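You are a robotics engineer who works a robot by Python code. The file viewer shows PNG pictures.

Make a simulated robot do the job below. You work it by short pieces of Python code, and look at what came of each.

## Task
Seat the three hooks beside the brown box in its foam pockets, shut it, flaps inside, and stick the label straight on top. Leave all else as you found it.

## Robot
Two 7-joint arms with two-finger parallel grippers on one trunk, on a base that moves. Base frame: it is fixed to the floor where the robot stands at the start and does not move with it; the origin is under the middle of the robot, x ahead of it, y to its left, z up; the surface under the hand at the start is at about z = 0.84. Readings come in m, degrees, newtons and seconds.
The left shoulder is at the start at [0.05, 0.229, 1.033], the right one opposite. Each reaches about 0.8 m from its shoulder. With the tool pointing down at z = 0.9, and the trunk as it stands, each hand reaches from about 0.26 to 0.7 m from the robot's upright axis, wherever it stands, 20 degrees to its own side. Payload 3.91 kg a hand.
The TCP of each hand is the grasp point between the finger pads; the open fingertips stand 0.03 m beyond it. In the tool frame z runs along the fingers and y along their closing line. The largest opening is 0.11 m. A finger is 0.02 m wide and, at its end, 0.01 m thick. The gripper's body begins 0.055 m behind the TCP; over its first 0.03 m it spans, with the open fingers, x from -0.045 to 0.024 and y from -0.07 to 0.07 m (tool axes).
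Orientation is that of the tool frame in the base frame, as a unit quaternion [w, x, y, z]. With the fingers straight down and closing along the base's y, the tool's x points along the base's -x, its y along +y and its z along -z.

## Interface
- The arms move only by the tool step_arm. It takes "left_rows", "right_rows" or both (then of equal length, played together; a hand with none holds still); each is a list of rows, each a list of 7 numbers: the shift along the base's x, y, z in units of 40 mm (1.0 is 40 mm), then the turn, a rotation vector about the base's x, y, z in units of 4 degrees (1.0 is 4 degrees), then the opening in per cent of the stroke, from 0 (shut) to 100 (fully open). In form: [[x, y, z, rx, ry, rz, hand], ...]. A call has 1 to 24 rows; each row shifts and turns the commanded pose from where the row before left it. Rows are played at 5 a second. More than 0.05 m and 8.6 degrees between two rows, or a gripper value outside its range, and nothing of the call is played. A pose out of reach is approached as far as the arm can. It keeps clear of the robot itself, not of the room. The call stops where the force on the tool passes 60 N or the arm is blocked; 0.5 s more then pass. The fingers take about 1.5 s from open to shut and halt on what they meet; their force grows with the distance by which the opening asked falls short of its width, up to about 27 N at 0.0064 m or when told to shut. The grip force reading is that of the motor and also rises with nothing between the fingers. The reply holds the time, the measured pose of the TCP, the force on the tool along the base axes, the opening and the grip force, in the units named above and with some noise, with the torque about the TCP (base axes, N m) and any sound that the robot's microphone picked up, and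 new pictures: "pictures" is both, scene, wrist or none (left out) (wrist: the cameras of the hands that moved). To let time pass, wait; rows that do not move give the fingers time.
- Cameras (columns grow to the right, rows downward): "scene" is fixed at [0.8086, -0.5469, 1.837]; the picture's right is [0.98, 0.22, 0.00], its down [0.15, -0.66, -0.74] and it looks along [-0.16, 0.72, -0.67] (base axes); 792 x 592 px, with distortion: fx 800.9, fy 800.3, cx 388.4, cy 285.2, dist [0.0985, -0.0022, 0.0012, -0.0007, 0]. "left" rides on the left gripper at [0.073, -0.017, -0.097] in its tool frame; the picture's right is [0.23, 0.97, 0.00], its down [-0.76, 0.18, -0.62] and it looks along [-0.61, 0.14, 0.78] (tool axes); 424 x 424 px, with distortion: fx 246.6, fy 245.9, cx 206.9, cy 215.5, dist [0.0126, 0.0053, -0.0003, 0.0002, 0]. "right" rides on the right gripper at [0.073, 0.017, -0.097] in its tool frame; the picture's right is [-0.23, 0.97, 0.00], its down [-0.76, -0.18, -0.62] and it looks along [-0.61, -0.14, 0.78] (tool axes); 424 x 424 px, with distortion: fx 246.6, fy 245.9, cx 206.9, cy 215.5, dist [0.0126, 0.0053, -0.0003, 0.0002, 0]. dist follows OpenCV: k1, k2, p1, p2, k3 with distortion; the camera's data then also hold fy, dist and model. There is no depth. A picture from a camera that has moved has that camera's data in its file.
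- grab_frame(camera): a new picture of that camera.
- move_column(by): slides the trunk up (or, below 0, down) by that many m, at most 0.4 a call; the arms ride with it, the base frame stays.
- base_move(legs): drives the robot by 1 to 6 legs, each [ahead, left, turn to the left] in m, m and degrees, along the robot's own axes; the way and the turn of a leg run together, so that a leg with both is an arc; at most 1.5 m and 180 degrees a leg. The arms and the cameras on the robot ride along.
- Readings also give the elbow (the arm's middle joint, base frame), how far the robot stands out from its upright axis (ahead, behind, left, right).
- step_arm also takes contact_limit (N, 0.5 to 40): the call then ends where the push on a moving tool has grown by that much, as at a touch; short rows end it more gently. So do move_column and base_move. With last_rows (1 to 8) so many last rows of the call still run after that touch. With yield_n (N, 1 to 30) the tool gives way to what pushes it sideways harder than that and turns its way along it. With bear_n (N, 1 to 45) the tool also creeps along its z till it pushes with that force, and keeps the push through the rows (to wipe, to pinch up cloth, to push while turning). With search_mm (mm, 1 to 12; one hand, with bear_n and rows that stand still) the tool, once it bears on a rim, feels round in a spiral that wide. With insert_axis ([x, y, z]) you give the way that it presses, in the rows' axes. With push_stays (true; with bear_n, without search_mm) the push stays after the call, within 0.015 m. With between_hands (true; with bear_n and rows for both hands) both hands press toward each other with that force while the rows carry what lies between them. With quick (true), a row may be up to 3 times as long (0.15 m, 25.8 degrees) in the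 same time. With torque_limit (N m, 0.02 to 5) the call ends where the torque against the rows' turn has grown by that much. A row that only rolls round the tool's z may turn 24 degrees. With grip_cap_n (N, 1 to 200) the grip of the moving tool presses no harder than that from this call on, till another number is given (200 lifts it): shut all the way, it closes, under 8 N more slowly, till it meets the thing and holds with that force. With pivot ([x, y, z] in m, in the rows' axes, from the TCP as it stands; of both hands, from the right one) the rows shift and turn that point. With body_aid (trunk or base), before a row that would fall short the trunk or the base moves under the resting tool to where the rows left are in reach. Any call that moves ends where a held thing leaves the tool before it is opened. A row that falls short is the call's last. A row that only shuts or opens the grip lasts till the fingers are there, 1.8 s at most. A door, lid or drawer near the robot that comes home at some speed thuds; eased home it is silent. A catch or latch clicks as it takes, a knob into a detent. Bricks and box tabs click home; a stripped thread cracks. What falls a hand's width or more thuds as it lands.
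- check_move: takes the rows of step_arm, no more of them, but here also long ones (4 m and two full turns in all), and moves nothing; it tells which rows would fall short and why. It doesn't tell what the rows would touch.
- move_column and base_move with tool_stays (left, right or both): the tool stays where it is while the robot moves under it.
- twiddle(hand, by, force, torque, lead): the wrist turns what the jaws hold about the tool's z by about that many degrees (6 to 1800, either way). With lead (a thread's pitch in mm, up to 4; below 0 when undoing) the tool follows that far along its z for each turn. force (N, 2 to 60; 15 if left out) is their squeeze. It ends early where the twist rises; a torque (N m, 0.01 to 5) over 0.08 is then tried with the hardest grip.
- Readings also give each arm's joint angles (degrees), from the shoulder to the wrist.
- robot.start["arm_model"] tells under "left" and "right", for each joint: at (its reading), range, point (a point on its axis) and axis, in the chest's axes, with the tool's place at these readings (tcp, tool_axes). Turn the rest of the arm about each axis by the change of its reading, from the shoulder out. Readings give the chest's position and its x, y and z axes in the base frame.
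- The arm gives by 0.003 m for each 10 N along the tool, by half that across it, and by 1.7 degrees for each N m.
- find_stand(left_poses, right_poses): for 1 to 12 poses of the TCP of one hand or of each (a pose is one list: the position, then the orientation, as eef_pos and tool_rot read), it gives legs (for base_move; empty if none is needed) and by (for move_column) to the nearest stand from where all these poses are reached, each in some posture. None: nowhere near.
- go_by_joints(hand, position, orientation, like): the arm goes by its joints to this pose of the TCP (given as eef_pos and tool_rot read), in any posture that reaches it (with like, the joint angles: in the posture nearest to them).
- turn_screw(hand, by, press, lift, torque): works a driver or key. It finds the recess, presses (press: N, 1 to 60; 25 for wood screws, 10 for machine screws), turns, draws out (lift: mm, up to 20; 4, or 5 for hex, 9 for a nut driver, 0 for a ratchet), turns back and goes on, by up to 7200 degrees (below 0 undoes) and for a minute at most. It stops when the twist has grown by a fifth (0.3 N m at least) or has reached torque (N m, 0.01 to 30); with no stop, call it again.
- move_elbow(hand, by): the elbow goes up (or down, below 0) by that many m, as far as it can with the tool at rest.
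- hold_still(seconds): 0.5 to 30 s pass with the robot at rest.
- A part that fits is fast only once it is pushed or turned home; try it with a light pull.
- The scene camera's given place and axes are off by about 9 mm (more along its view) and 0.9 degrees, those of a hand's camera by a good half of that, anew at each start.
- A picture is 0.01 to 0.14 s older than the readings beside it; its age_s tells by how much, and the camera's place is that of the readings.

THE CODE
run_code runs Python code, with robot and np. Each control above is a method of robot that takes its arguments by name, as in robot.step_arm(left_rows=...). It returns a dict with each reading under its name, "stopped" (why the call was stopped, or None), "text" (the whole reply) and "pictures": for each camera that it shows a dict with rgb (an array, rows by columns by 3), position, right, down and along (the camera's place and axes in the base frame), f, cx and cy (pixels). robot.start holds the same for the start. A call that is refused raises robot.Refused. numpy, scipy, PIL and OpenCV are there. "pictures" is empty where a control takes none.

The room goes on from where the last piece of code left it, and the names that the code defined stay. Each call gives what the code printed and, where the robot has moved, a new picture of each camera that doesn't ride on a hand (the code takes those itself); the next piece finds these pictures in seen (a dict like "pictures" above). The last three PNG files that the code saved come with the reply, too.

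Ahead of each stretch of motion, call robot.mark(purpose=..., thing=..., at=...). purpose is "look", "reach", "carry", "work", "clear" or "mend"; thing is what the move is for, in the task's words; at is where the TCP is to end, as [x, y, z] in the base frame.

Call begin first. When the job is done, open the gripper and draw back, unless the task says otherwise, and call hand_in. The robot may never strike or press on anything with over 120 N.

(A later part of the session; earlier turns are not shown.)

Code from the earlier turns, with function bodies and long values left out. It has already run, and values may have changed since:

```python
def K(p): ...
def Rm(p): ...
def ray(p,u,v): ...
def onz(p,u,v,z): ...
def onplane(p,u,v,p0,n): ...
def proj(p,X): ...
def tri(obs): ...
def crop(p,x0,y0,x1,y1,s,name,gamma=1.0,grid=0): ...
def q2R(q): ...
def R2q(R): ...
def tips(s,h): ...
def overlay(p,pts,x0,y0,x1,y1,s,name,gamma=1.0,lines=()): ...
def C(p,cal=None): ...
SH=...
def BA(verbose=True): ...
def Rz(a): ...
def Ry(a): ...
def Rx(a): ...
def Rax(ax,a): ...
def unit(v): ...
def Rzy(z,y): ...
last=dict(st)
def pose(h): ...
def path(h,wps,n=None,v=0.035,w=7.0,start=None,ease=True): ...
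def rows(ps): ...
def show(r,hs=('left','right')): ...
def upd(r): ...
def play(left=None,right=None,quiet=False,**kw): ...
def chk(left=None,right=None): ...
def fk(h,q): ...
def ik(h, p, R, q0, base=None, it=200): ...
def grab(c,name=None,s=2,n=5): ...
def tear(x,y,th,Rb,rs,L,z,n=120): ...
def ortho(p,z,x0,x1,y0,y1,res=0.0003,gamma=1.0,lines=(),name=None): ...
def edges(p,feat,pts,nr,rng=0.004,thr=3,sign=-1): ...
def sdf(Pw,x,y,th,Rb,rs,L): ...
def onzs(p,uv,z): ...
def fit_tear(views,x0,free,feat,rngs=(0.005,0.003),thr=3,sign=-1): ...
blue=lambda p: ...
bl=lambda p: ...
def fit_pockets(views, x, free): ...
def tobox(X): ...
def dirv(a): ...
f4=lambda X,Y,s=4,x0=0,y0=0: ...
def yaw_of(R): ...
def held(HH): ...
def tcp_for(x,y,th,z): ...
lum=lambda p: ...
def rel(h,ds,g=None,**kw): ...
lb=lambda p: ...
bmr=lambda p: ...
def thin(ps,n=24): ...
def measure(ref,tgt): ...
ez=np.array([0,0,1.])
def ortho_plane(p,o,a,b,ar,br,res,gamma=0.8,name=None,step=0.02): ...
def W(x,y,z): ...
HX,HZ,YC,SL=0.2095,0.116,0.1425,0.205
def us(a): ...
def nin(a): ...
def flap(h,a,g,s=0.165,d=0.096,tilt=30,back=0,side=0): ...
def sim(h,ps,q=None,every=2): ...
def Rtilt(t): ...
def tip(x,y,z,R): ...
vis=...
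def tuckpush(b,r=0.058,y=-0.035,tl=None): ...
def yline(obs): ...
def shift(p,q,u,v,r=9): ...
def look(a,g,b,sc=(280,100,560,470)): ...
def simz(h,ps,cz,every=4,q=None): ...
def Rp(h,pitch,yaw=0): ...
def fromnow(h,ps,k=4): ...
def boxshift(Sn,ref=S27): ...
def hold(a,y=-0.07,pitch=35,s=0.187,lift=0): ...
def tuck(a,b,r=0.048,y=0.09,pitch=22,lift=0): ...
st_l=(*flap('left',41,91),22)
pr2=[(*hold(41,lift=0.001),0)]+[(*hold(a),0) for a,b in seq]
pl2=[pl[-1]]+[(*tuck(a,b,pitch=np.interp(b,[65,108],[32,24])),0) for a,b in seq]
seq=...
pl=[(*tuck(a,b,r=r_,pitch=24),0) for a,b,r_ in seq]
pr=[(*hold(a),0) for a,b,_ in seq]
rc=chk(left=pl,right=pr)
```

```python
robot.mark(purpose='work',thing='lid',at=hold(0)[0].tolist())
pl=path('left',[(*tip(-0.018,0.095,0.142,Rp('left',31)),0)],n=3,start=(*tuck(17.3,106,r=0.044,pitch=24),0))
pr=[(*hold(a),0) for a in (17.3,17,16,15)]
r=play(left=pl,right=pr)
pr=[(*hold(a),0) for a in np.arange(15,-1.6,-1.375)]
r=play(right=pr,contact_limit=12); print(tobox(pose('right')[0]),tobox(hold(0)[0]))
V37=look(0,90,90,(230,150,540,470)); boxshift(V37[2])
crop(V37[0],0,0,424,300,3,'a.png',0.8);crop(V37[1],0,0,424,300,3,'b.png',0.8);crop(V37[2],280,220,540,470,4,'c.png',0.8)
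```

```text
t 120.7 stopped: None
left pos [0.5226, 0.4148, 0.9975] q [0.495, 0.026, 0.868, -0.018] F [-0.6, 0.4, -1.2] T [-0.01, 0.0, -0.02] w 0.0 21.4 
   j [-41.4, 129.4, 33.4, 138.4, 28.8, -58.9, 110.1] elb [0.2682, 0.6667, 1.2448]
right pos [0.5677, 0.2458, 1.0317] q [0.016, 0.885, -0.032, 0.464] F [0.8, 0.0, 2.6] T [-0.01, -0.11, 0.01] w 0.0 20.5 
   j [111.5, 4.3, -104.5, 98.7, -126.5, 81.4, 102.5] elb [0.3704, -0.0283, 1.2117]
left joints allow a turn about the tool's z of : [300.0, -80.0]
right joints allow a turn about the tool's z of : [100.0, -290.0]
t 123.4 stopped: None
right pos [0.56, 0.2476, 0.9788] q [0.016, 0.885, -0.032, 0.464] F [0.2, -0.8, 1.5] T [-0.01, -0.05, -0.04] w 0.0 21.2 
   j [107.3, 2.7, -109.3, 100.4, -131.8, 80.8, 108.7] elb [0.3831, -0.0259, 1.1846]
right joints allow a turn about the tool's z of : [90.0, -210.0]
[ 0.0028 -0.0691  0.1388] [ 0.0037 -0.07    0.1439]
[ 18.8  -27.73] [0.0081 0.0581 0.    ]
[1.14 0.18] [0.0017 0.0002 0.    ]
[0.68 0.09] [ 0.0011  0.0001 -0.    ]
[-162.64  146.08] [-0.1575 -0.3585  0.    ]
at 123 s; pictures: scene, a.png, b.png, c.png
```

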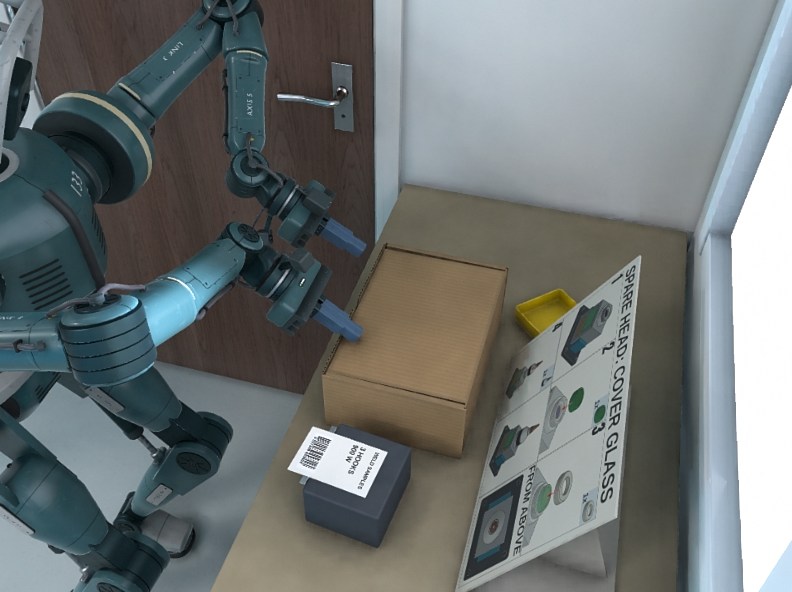

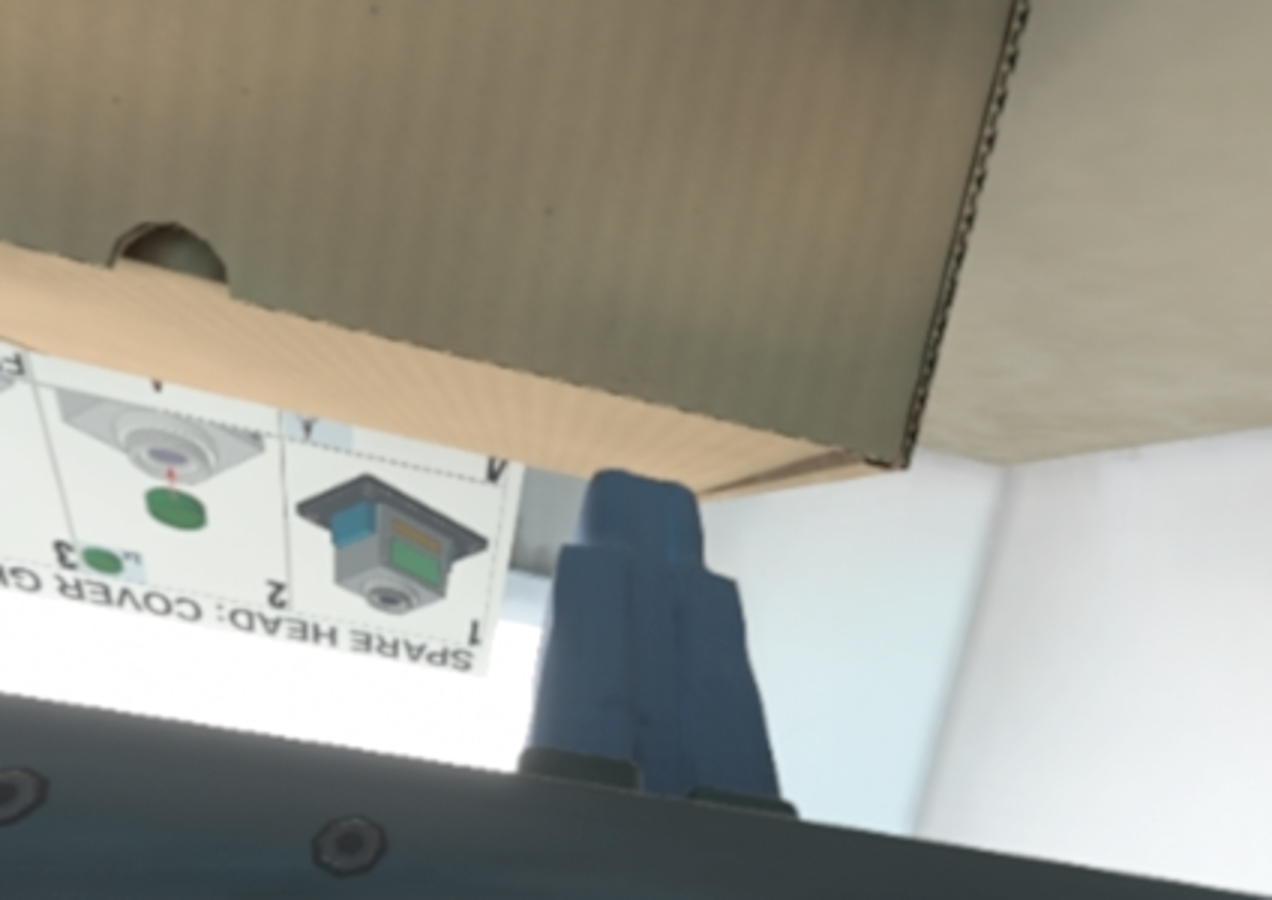

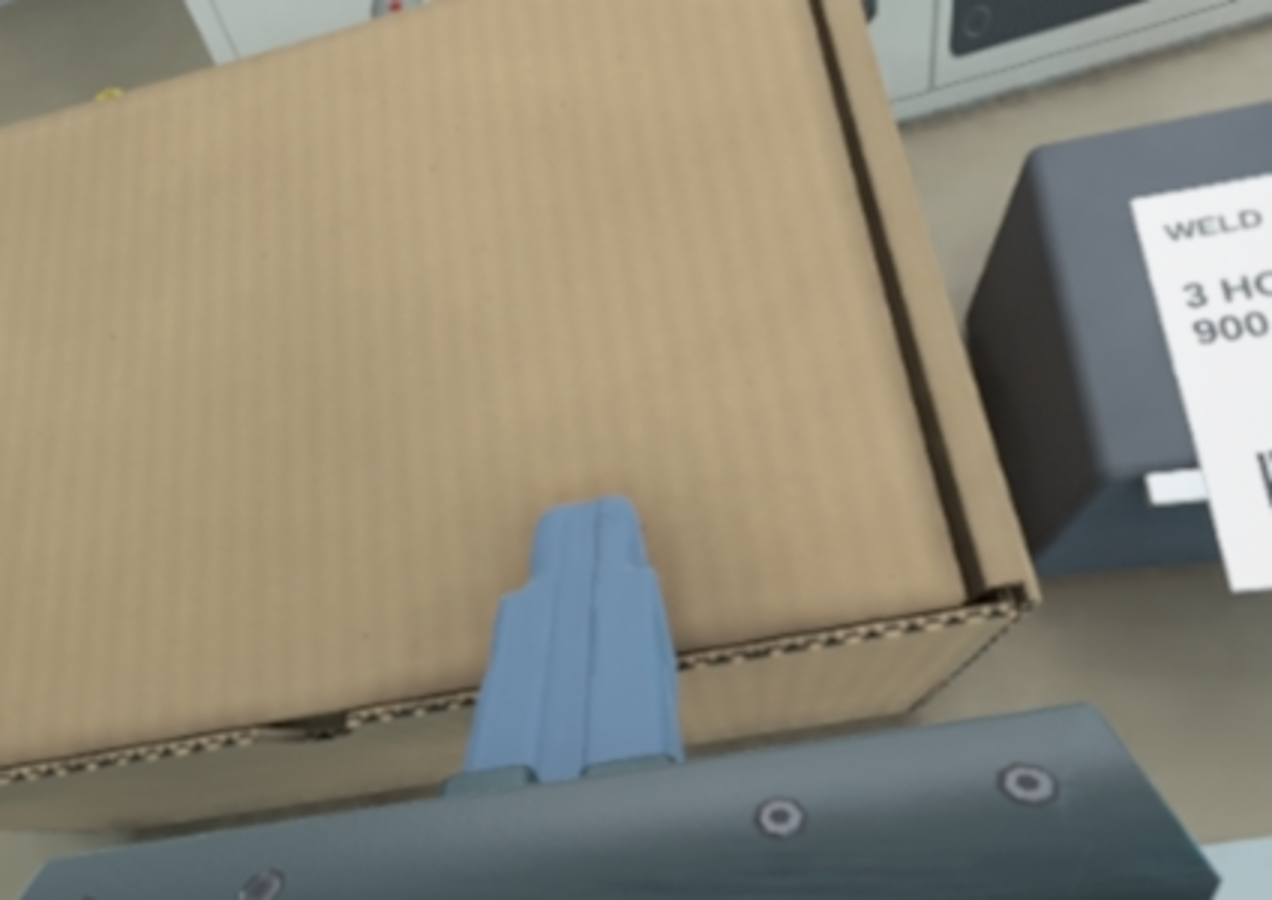

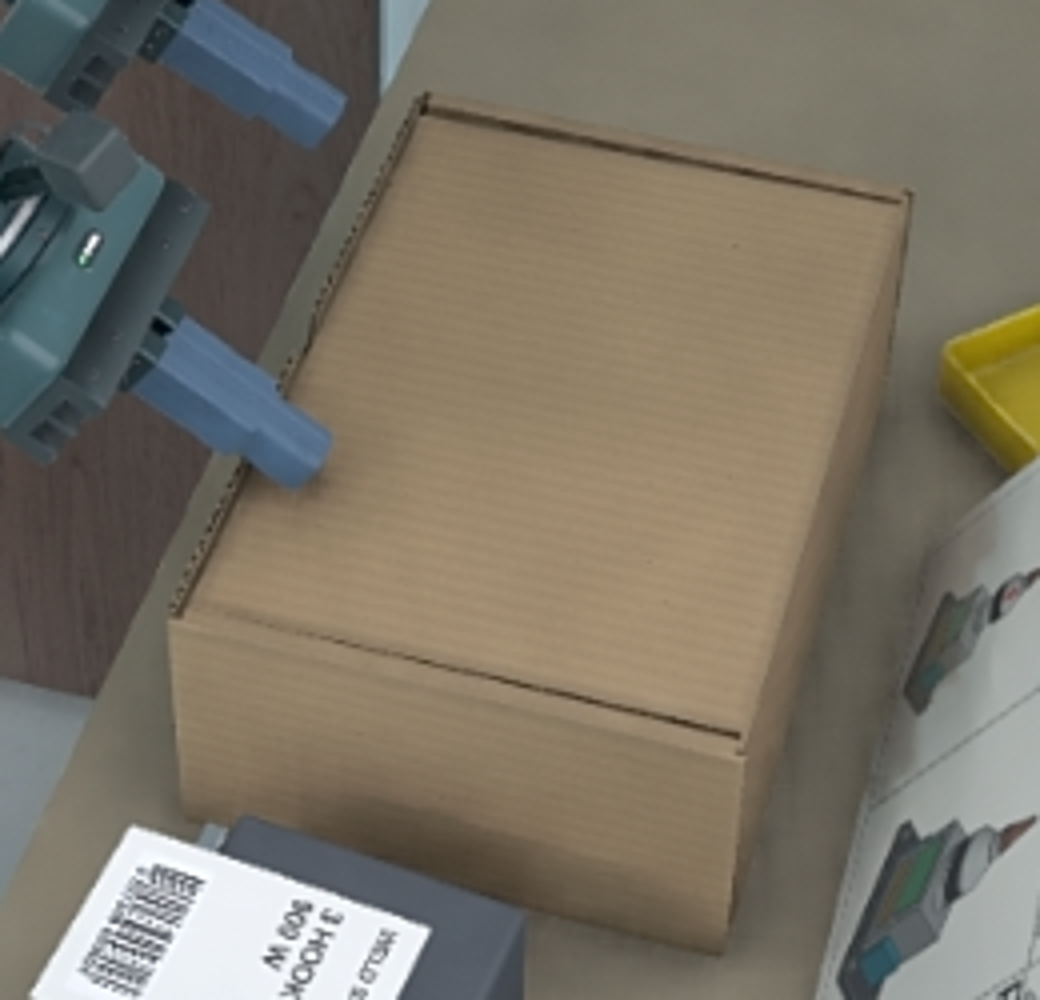

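```python
r=rel('right',[(0,0,-0.002)]*3,contact_limit=5); print(tobox(pose('right')[0]))
R38=grab('right')
robot.mark(purpose='clear',thing='lid',at=[0.52,0.2,1.04])
p,R=pose('right')
r=play(right=path('right',[(p+[-0.005,-0.005,0.025],None,5),((0.52,0.19,1.04),None,25)],v=0.025))
L39,R39,S39=grab('left'),grab('right'),grab('scene')
crop(L39,0,0,424,300,3,'a.png',0.8);crop(R39,0,0,424,300,3,'b.png',0.8);crop(S39,270,220,540,560,4,'c.png',0.8)
```

```text
t 124.6 stopped: stopped in row 3 (right hand): the force on the tool changed by as much as was asked; the commanded pose now lies on the row's line, as far along as the tool got
right pos [0.5601, 0.2477, 0.9786] q [0.016, 0.885, -0.031, 0.464] F [-0.2, -0.1, 2.0] T [-0.02, -0.03, 0.04] w 0.0 21.5 
   j [107.2, 2.8, -109.2, 100.4, -131.9, 80.9, 108.6] elb [0.3794, -0.0219, 1.1879]
right joints allow a turn about the tool's z of : [90.0, -210.0]
stopped in row 3 (right hand) : the force on the tool changed by as much as was asked; the commanded pose now lies on the row's line, as far along as the tool got
[ 0.0029 -0.069   0.1386]
t 126.3 stopped: None
right pos [0.5209, 0.1899, 1.0395] q [0.015, 0.886, -0.03, 0.462] F [-0.3, -0.6, -0.6] T [-0.01, 0.0, 0.01] w 0.0281 0.1 
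   j [115.3, 15.4, -104.4, 115.9, -125.5, 84.8, 106.5] elb [0.3521, -0.0875, 1.2245]
right joints allow a turn about the tool's z of : [100.0, -300.0]
at 126 s; pictures: scene, a.png, b.png, c.png
```

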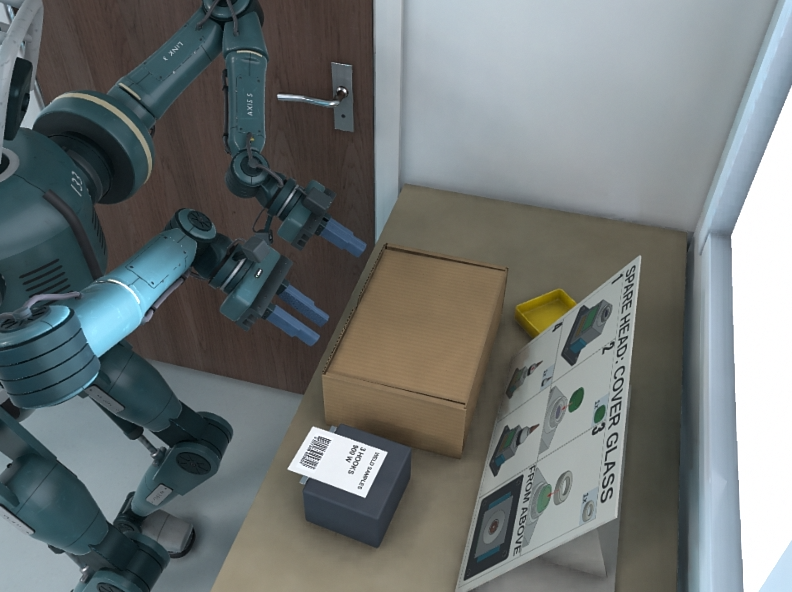

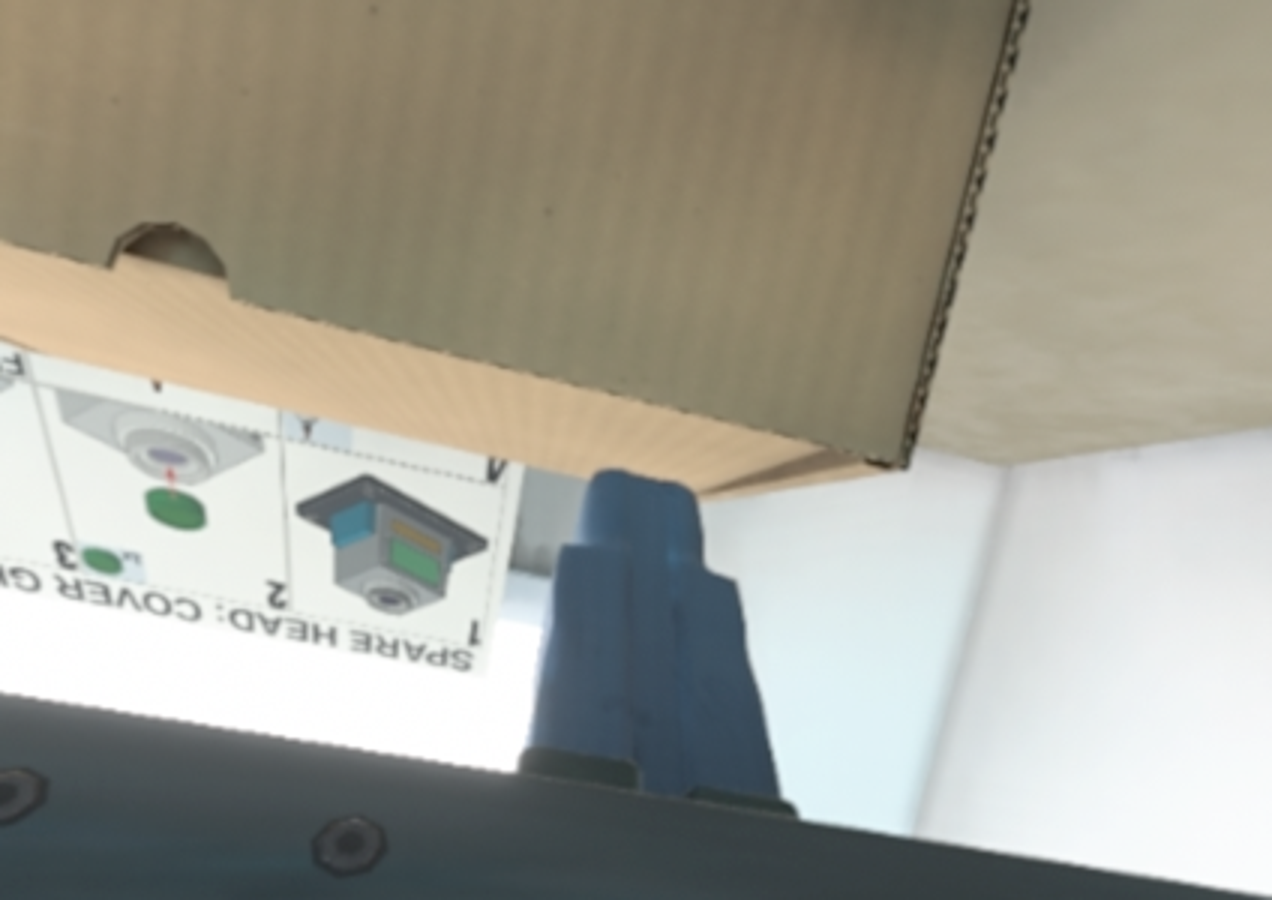

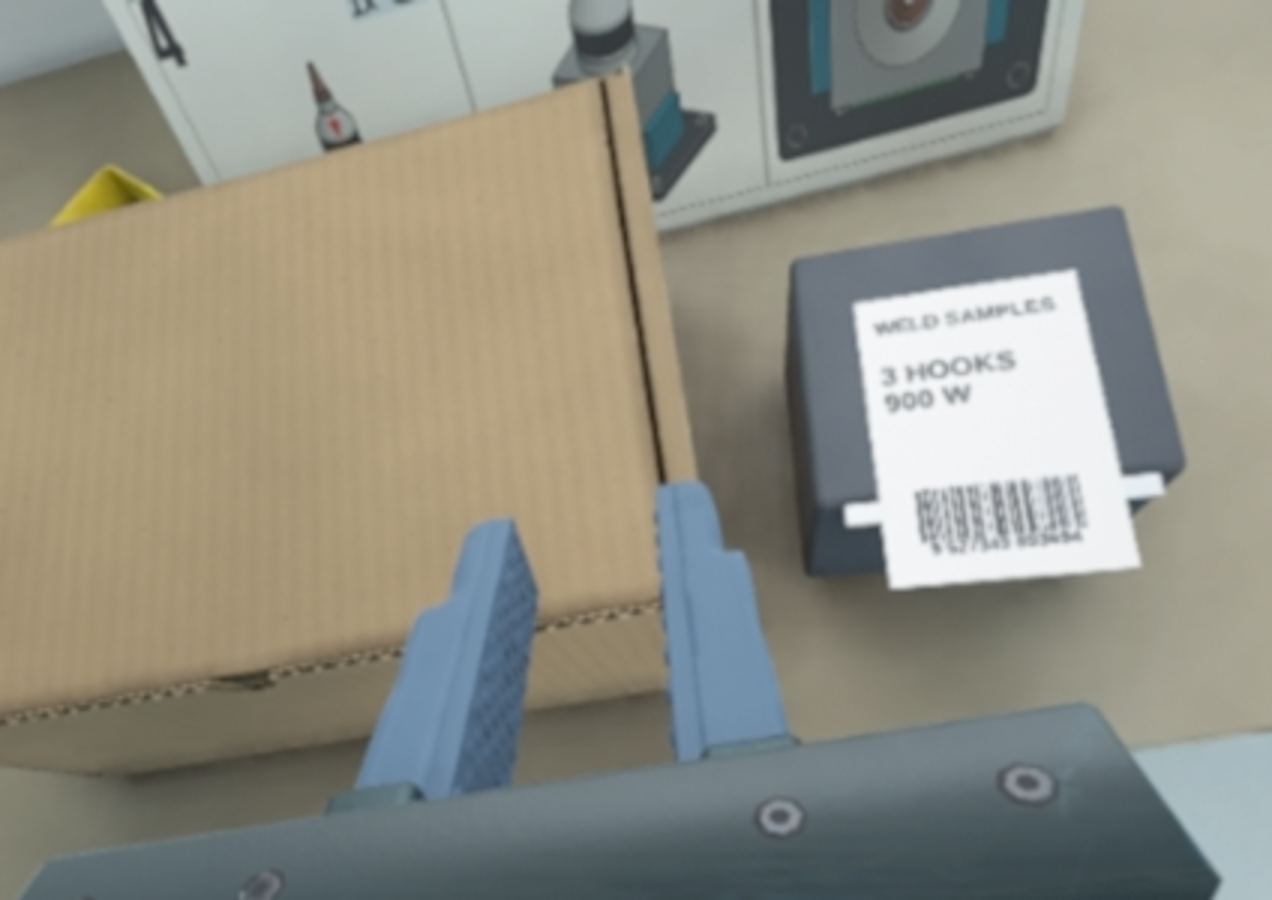

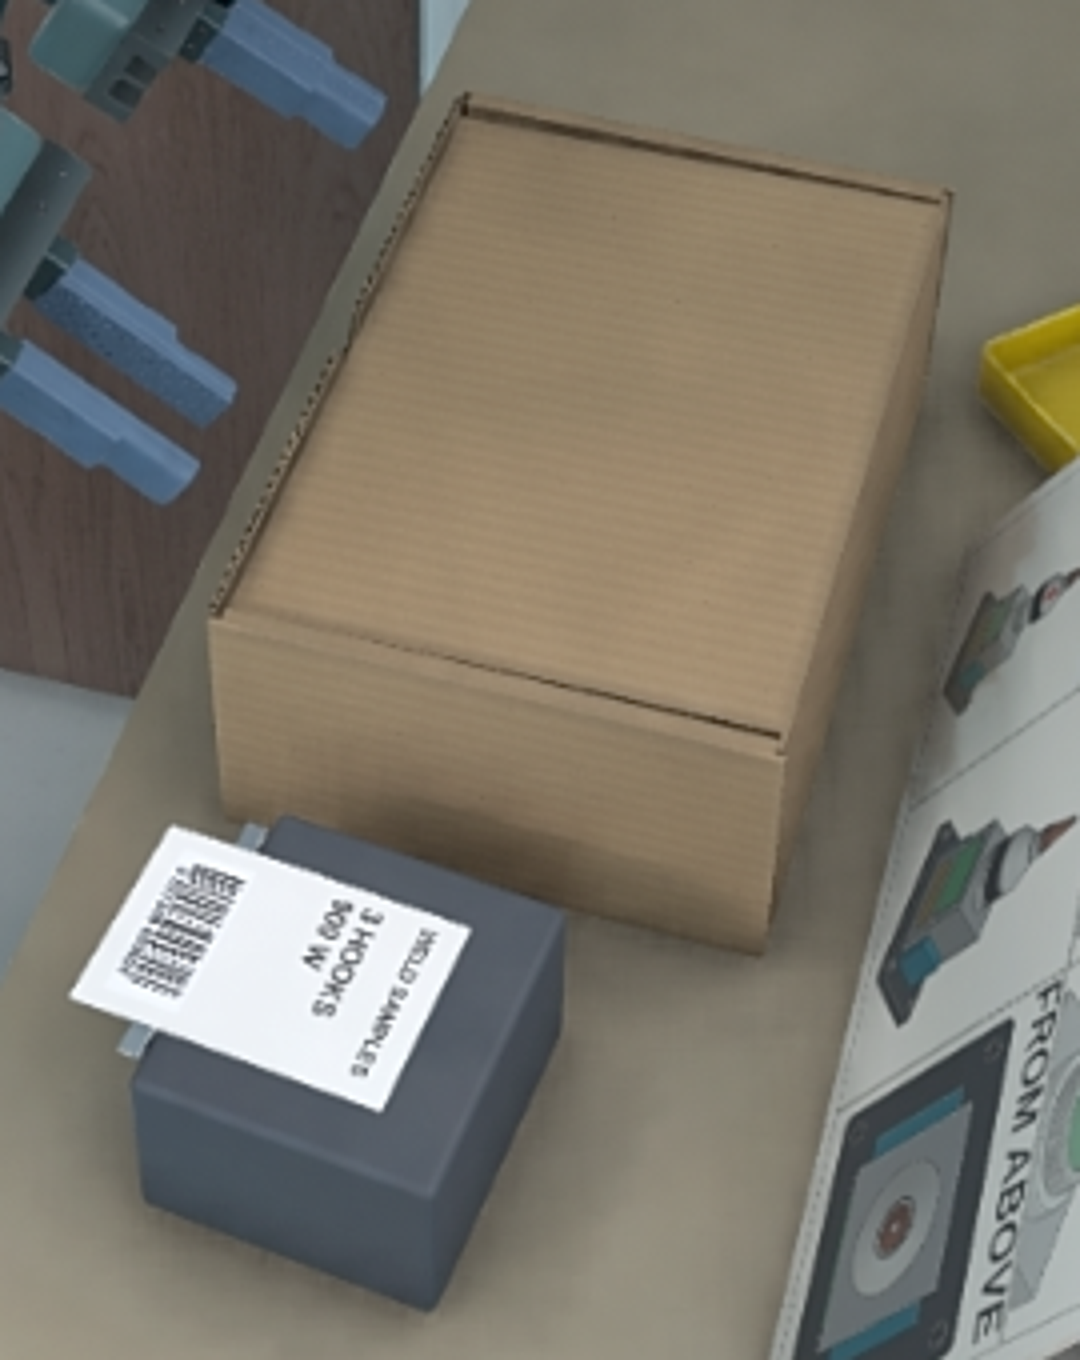

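```python
SH['labNL'].append((R39,*f4(1142,567,3),.7));SH['labNL2'].append((R39,*f4(889,590,3),.7));SH['labFR'].append((R39,*f4(1076,268,3),.7));SH['labFL'].append((R39,*f4(852,303,3),.7));SH['bar'].append((R39,*f4(1166,492,3),1))
SH.pop('foamBR')
PT=BA(False)
for k in ['labNL','labNL2','labFR','labFL','bar']: print(k,PT[k],[np.round(proj(C(p),PT[k])[0]-[u,v],1).tolist() for p,u,v,_ in SH[k]])
LN=(PT['labNL']+PT['labNL2'])/2; LF=(PT['labFR']+PT['labFL'])/2; la=np.degrees(np.arctan2(*(LF-LN)[[1,0]])); lx=dirv(la); print(LN,LF,la,np.linalg.norm(LF-LN),(PT['bar']-LN)@lx)
def Rlab(yaw,pitch): return Rzy(np.cos(np.radians(pitch))*dirv(yaw)-np.sin(np.radians(pitch))*ez,-ez)
RL=Rlab(la,0); gl=LN+0.016*lx-0.03*lx
pre=gl-0.05*lx+[0,0,0.03]
base=(*last['chest position'][:2],last['robot x, y, heading'][2],last['chest position'][2])
qa=np.array(last['right_joint angles'])
for q0 in ([70,20,-100,115,0,-80,0],[45,20,-70,115,0,-70,-10],[30,5,-50,115,-20,-50,-20]):
    qb,e,el=ik('right',pre,RL,q0,base); print(qb.round(),e,el)
    Bm=Rz(base[2]);o=np.array([base[0],base[1],base[3]])
    for t in np.linspace(0,1,7):
        p,R,pts,_=fk('right',qa+(qb-qa)*t); print('   tip',(Bm@(p+0.03*R[:,2])+o).round(3),'wrist',(Bm@pts[5]+o).round(3))
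    for n,(p,R) in dict(grip=(gl,RL),out=(gl-0.06*lx+[0,0,0.07],RL),mid=(W(-0.02,-0.1,0.18),Rlab(-3.75,5)),place=tip(0.063,0,0.13,Rlab(-3.75,9)),back=tip(0.0,0,0.14,Rlab(-3.75,9))).items():
        qb,e,el=ik('right',p,R,qb,base); print(' ',n,qb.round(),round(e,4),el)
q=last['left_joint angles']
for n,(p,R) in dict(ready=tip(0.11,0.14,0.19,Rp('left',45,-35)),far=tip(0.148,0.0,0.125,Rp('left',45,-45)),near=tip(0.055,0.0,0.125,Rp('left',45,-45)),farR=tip(0.148,-0.025,0.125,Rp('left',45,-35))).items():
    q,e,el=ik('left',p,R,q,base); print(n,q.round(),round(e,4),el)
```

```text
labNL [0.5399 0.0301 0.9128] [[0.1, 0.6], [0.2, 0.2], [-0.6, 0.0], [-0.2, -0.2]]
labNL2 [0.5527 0.1062 0.9132] [[-0.1, -0.8], [0.0, 0.5], [0.3, 0.2], [-0.1, -0.7]]
labFR [0.6535 0.0107 0.9138] [[-0.1, 0.1], [0.7, -0.7], [-0.1, 0.7], [-0.1, -0.4], [-0.6, 0.6], [-0.2, -0.3]]
labFL [0.666  0.0869 0.9139] [[0.2, -0.1], [-0.2, 0.0], [0.1, -0.3]]
bar [0.5626 0.0137 0.9123] [[0.2, 1.5], [-0.2, -0.2], [0.9, 0.1], [0.1, -0.1]]
[0.5463 0.0681 0.913 ] [0.6598 0.0488 0.9138] -9.671052674719027 0.11511352867863266 0.02525132772610755
[  69.   34. -106.  130.  -29. -107.    9.] 2.1888519979435982e-05 [ 0.3185 -0.1839  0.9985]
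   tip [0.546 0.185 1.022] wrist [0.366 0.198 1.149]
   tip [0.453 0.274 0.93 ] wrist [0.369 0.182 1.111]
   tip [0.359 0.347 0.947] wrist [0.365 0.166 1.073]
   tip [0.349 0.371 1.028] wrist [0.356 0.151 1.037]
   tip [0.424 0.327 1.077] wrist [0.341 0.137 1.002]
   tip [0.508 0.217 1.039] wrist [0.321 0.124 0.971]
   tip [0.513 0.074 0.943] wrist [0.296 0.111 0.943]
  grip [  68.   34. -106.  119.  -28.  -97.   14.] 0.0 [ 0.3171 -0.185   0.997 ]
  out [  69.   34.  -99.  135.  -27. -109.    2.] 0.0 [ 0.3185 -0.1859  1.002 ]
  mid [  74.   11.  -88.  114.  -11. -103.   -4.] 0.0 [ 0.3738 -0.0681  1.0149]
  place [ 71.  -7. -89.  84. -10. -91.  -1.] 0.0001 [0.3728 0.0281 1.0041]
  back [  70.   -8.  -90.   95.  -11. -103.   -2.] 0.0 [0.3706 0.0317 0.9992]
[ 41.  35. -79. 130. -43. -93. -10.] 1.1979594910613071e-05 [ 0.2487 -0.1836  0.904 ]
   tip [0.546 0.185 1.022] wrist [0.366 0.198 1.149]
   tip [0.448 0.287 0.934] wrist [0.366 0.186 1.112]
   tip [0.352 0.362 0.964] wrist [0.361 0.173 1.075]
   tip [0.34  0.377 1.057] wrist [0.352 0.158 1.04 ]
   tip [0.414 0.32  1.112] wrist [0.338 0.143 1.005]
   tip [0.502 0.207 1.067] wrist [0.32  0.127 0.973]
   tip [0.513 0.074 0.943] wrist [0.296 0.111 0.943]
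  grip [ 42.  35. -77. 119. -41. -85.  -3.] 0.0 [ 0.2531 -0.1839  0.9081]
  out [ 44.  34. -76. 135. -39. -98. -16.] 0.0 [ 0.2623 -0.1788  0.9121]
  mid [ 54.   7. -72. 114. -27. -96. -23.] 0.0 [ 0.3341 -0.0486  0.9255]
  place [ 56.  -9. -73.  84. -27. -86. -16.] 0.0001 [0.3386 0.0419 0.9373]
  back [ 53. -10. -76.  95. -29. -97. -19.] 0.0 [0.3299 0.0442 0.925 ]
[ 13.  23. -51. 130. -53. -73. -29.] 1.7473150121271012e-05 [ 0.1544 -0.1252  0.8217]
   tip [0.546 0.185 1.022] wrist [0.366 0.198 1.149]
   tip [0.434 0.305 0.936] wrist [0.357 0.198 1.112]
   tip [0.327 0.386 0.979] wrist [0.348 0.192 1.08 ]
   tip [0.313 0.394 1.087] wrist [0.34  0.179 1.049]
   tip [0.395 0.325 1.148] wrist [0.331 0.161 1.017]
   tip [0.494 0.204 1.094] wrist [0.317 0.137 0.981]
   tip [0.513 0.074 0.943] wrist [0.296 0.111 0.943]
  grip [ 17.  23. -49. 119. -51. -66. -22.] 0.0 [ 0.1705 -0.1268  0.8271]
  out [ 17.  21. -51. 135. -49. -78. -36.] 0.0 [ 0.1718 -0.115   0.8229]
  mid [ 32.  -4. -54. 114. -43. -82. -44.] 0.0 [0.2579 0.0138 0.8479]
  place [ 39. -17. -56.  84. -45. -75. -32.] 0.0 [0.2779 0.0846 0.8822]
  back [ 34. -17. -61.  95. -48. -83. -35.] 0.0001 [0.2565 0.0853 0.865 ]
ready [-37. 144.  17.  87.  -8.  28. 132.] 0.0 [0.286  0.612  1.2926]
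far [-63. 144.  51.  81. -48.  28. 158.] 0.0249 [0.3537 0.6002 1.2085]
near [-47. 144.  34. 104. -50.  15. 169.] 0.0001 [0.3169 0.606  1.2643]
farR [-63. 144.  51.  81. -54.  25. 169.] 0.0574 [0.3537 0.6002 1.2086]
at 126 s; pictures: none, as the robot has not moved
```

```python
qa=np.array(last['left_joint angles']); print(qa)
RP=Rp('left',80)
rdy=tip(0.10,0.16,0.24,RP)
for q0 in ([110,25,-100,70,100,-80,0],[85,30,-75,70,85,-90,0]):
    qb,e,el=ik('left',*rdy,q0,base); print(qb.round(),e,el)
    for t in np.linspace(0,1,9):
        p,R,pts,_=fk('left',qa+(qb-qa)*t); print('   tip',(Bm@(p+0.03*R[:,2])+o).round(3),'wrist',(Bm@pts[5]+o).round(3),'elb',(Bm@pts[3]+o).round(3))
    for n,(p,R) in dict(far=tip(0.155,0.0,0.12,RP),near=tip(0.05,0.0,0.12,RP)).items():
        qb,e,el=ik('left',p,R,qb,base); print(n,qb.round(),round(e,4),el)
```

```text
[-41.4 129.4  33.4 138.4  28.9 -58.9 110.1]
[ 116.   32. -103.   54.  104.  -94.   20.] 8.049696383739876e-05 [0.3626 0.5766 1.2189]
   tip [0.549 0.411 0.982] wrist [0.36  0.425 1.094] elb [0.268 0.668 1.245]
   tip [0.579 0.595 1.025] wrist [0.401 0.519 1.129] elb [0.195 0.713 1.231]
   tip [0.552 0.725 1.007] wrist [0.415 0.612 1.137] elb [0.147 0.742 1.181]
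   tip [0.531 0.768 0.941] wrist [0.43  0.674 1.112] elb [0.14  0.753 1.116]
   tip [0.547 0.731 0.877] wrist [0.47  0.688 1.079] elb [0.175 0.745 1.062]
   tip [0.587 0.649 0.856] wrist [0.531 0.657 1.069] elb [0.238 0.72  1.042]
   tip [0.629 0.564 0.888] wrist [0.592 0.597 1.102] elb [0.306 0.681 1.066]
   tip [0.659 0.502 0.964] wrist [0.632 0.53  1.18 ] elb [0.354 0.631 1.13 ]
   tip [0.672 0.47  1.08 ] wrist [0.634 0.472 1.297] elb [0.363 0.577 1.219]
far [ 102.    7. -104.   37.  103.  -83.   28.] 0.0 [0.4121 0.4481 1.1606]
near [ 109.   27. -106.   81.  100.  -80.   52.] 0.0 [0.3852 0.5499 1.1913]
[ 103.   32.  -74.   54.   82. -106.   21.] 2.474771302480179e-05 [0.3807 0.5745 1.1704]
   tip [0.549 0.411 0.982] wrist [0.36  0.425 1.094] elb [0.268 0.668 1.245]
   tip [0.588 0.587 1.045] wrist [0.402 0.512 1.136] elb [0.198 0.712 1.23 ]
   tip [0.566 0.726 1.051] wrist [0.417 0.602 1.156] elb [0.151 0.741 1.182]
   tip [0.541 0.793 1.001] wrist [0.43  0.671 1.145] elb [0.142 0.753 1.118]
   tip [0.55  0.783 0.936] wrist [0.462 0.7   1.12 ] elb [0.171 0.746 1.061]
   tip [0.59  0.717 0.902] wrist [0.517 0.684 1.108] elb [0.229 0.722 1.032]
   tip [0.635 0.625 0.919] wrist [0.58  0.63  1.132] elb [0.297 0.683 1.042]
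   tip [0.666 0.538 0.983] wrist [0.625 0.554 1.198] elb [0.354 0.632 1.092]
   tip [0.672 0.47  1.08 ] wrist [0.634 0.472 1.297] elb [0.381 0.575 1.17 ]
far [ 94.   8. -78.  37.  77. -91.  28.] 0.0001 [0.4168 0.4488 1.1256]
near [ 90.  27. -76.  81.  80. -98.  52.] 0.0 [0.399  0.5507 1.1068]
at 126 s; pictures: none, as the robot has not moved
```

```python
RP=Rp('left',62,-35)
pl=path('left',[(*tip(0.01,0.11,0.19,Rp('left',52,-8)),0),(*tip(0.10,0.12,0.19,RP),0)],n=11)
pr=path('right',[((0.485,0.11,1.02),None,22)],n=11)
ql=sim('left',pl,every=3)
for bx in (0.044,0.105,0.12):
    q=ql
    for n,(p,R) in dict(far=tip(0.155,0.0,0.122,RP),near=tip(0.05,0.0,0.122,RP)).items():
        q,e,el=ik('left',p,R,q,(bx,*base[1:])); print(bx,n,q.round(),round(e,4),el)
rc=chk(left=pl,right=pr)
if 'every row' in rc['text']:
    robot.mark(purpose='reach',thing='label',at=gl.tolist())
    r=play(left=pl,right=pr)
    pre=gl-0.04*lx+[0,0,0.012]
    qb,e,el=ik('right',pre,RL,[50,35,-85,128,-38,-95,-4],base); print(qb,e)
    try:
        r=upd(robot.go_by_joints(hand='right',position=pre.tolist(),orientation=[float(a) for a in R2q(RL)],like=qb.tolist())); show(r)
    except robot.Refused as ex_: print('refused',ex_)
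    R40=grab('right'); LB=[PT[k] for k in ('labNL','labNL2','labFL','labFR','labNL')]
    overlay(C(R40),[],0,0,424,300,4,'a.png',0.8,lines=vis(C(R40),[LB]))
```

```text
0 [-0.045  0.095  0.158] [-41. 129.  33. 139.  29. -59. 110.] 0.0001 [0.267 0.67  1.244]
3 [-0.03   0.105  0.195] [-27. 132.  28. 130.  60. -43.  86.] 0.0001 [0.233 0.66  1.287]
6 [0.006 0.116 0.215] [-29. 135.  31. 111. 102. -41.  39.] 0.0 [0.245 0.647 1.293]
9 [0.064 0.125 0.216] [-45. 137.  44.  88. 121. -51.  -0.] 0.0 [0.295 0.637 1.257]
11 [0.088 0.128 0.216] [-51. 139.  49.  78. 126. -57. -12.] 0.0 [0.318 0.623 1.244]
0.044 far [-63. 144.  59.  78. 113. -48.   4.] 0.075 [0.3535 0.599  1.2109]
0.044 near [-58. 144.  56.  97. 105. -48.  19.] 0.0001 [0.3432 0.6017 1.2283]
0.105 far [-63. 144.  61.  88. 106. -50.  13.] 0.0243 [0.4144 0.5987 1.2115]
0.105 near [-54. 138.  56. 112.  97. -49.  31.] 0.0 [0.3816 0.6272 1.234 ]
0.12 far [-63. 144.  61.  91. 104. -50.  16.] 0.0128 [0.4293 0.5986 1.2117]
0.12 near [-54. 137.  57. 116.  95. -50.  34.] 0.0 [0.392  0.6337 1.2322]
every row is in reach
t 129.0 stopped: None
left pos [0.6586, 0.4387, 1.056] q [0.229, 0.321, 0.915, -0.081] F [-0.4, 0.0, -1.0] T [0.03, -0.01, 0.0] w 0.0 21.1 
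   j [-52.4, 139.2, 50.8, 77.7, 125.1, -57.3, -11.5] elb [0.3177, 0.6251, 1.2384]
right pos [0.4846, 0.1095, 1.0199] q [0.015, 0.886, -0.03, 0.463] F [-0.2, -0.9, 1.2] T [-0.02, 0.0, -0.03] w 0.0255 0.1 
   j [116.1, 30.8, -108.7, 132.7, -131.0, 84.9, 108.6] elb [0.3234, -0.1677, 1.2155]
left joints allow a turn about the tool's z of : [160.0, -190.0]
right joints allow a turn about the tool's z of : [100.0, -310.0]
[ 47.9025  35.8377 -86.898  126.3749 -40.4971 -95.117   -2.25  ] 2.4057388288680682e-05
t 133.6 stopped: None
left pos [0.6585, 0.4386, 1.056] q [0.229, 0.321, 0.915, -0.08] F [0.5, -0.6, -0.6] T [0.01, -0.01, -0.02] w 0.0 21.1 
   j [-52.3, 139.2, 50.7, 77.8, 125.0, -57.2, -11.4] elb [0.3158, 0.624, 1.2392]
right pos [0.4936, 0.0775, 0.9247] q [0.455, -0.457, 0.541, -0.54] F [-0.1, -0.2, -0.4] T [0.0, -0.02, 0.0] w 0.0255 0.2 
   j [60.4, 35.6, -99.5, 126.5, -34.2, -101.3, 6.1] elb [0.2994, -0.1898, 0.9686]
at 134 s; pictures: scene, a.png
```

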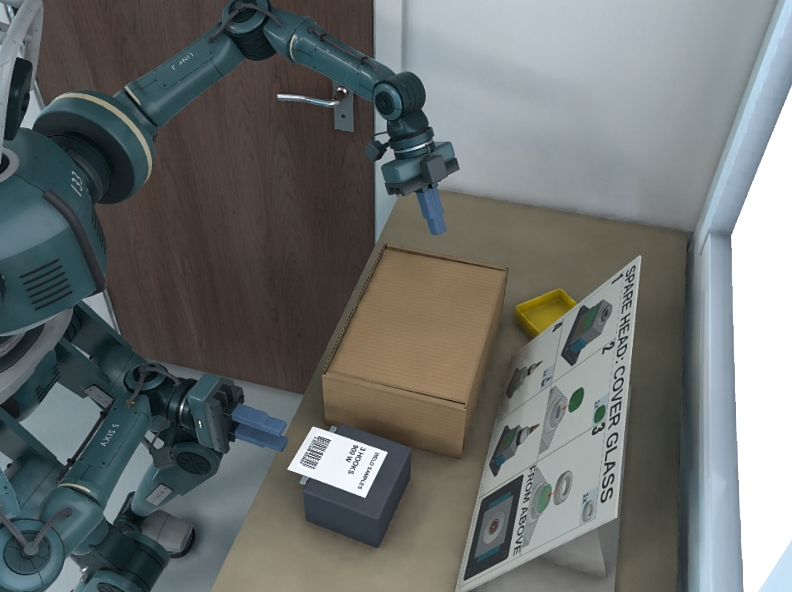

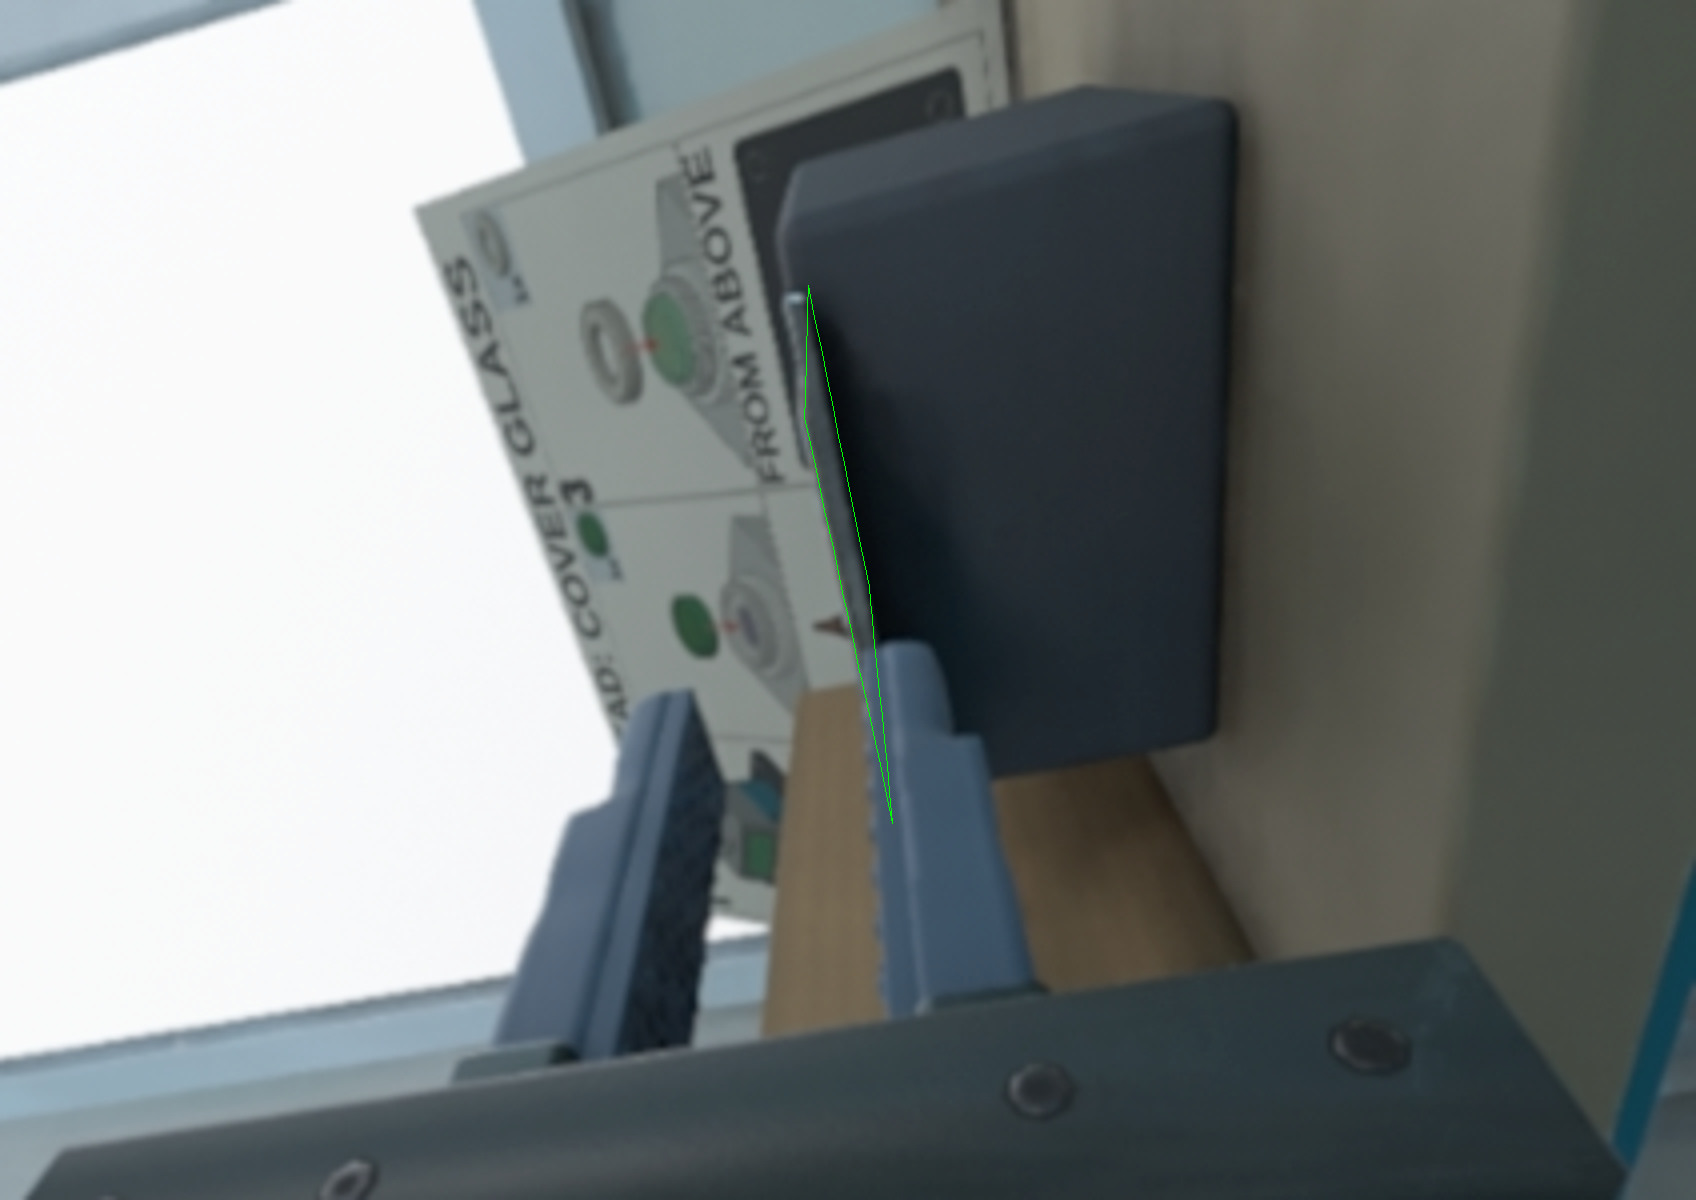

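```python
crop(R40,170,50,250,190,9,'b.png',0.55,10)
print(proj(C(R40),[PT['bar'],PT['labNL'],PT['labNL']+[0,0,0.001],PT['labFR']]))
gl[2]=0.9142
r=play(right=path('right',[(gl-0.025*lx+[0,0,0.002],RL,18),(gl,RL,14)],v=0.012))
R41=grab('right'); crop(R41,130,50,280,260,6,'a.png',0.55,10); S41=grab('scene'); overlay(C(S41),tips(last,'right'),240,390,420,560,6,'c.png')
print(proj(C(R41),[PT['bar'],PT['labNL'],PT['labNL']+[0,0,0.001],PT['labFR']]))
```

```text
[[197.7063  73.1352]
 [200.7491 103.9817]
 [199.1248 104.3665]
 [201.5788  70.8314]]
t 135.1 stopped: None
right pos [0.5328, 0.0695, 0.9147] q [0.456, -0.456, 0.541, -0.54] F [-0.5, -0.4, 0.2] T [0.01, 0.0, -0.02] w 0.0173 0.1 
   j [60.9, 36.0, -97.4, 119.3, -32.3, -94.0, 8.8] elb [0.2988, -0.1908, 0.971]
right joints allow a turn about the tool's z of : [210.0, -230.0]
[[179.716   92.043 ]
 [181.6903 132.0441]
 [179.7004 132.4881]
 [190.9548  82.3412]]
at 135 s; pictures: scene, b.png, a.png, c.png
```

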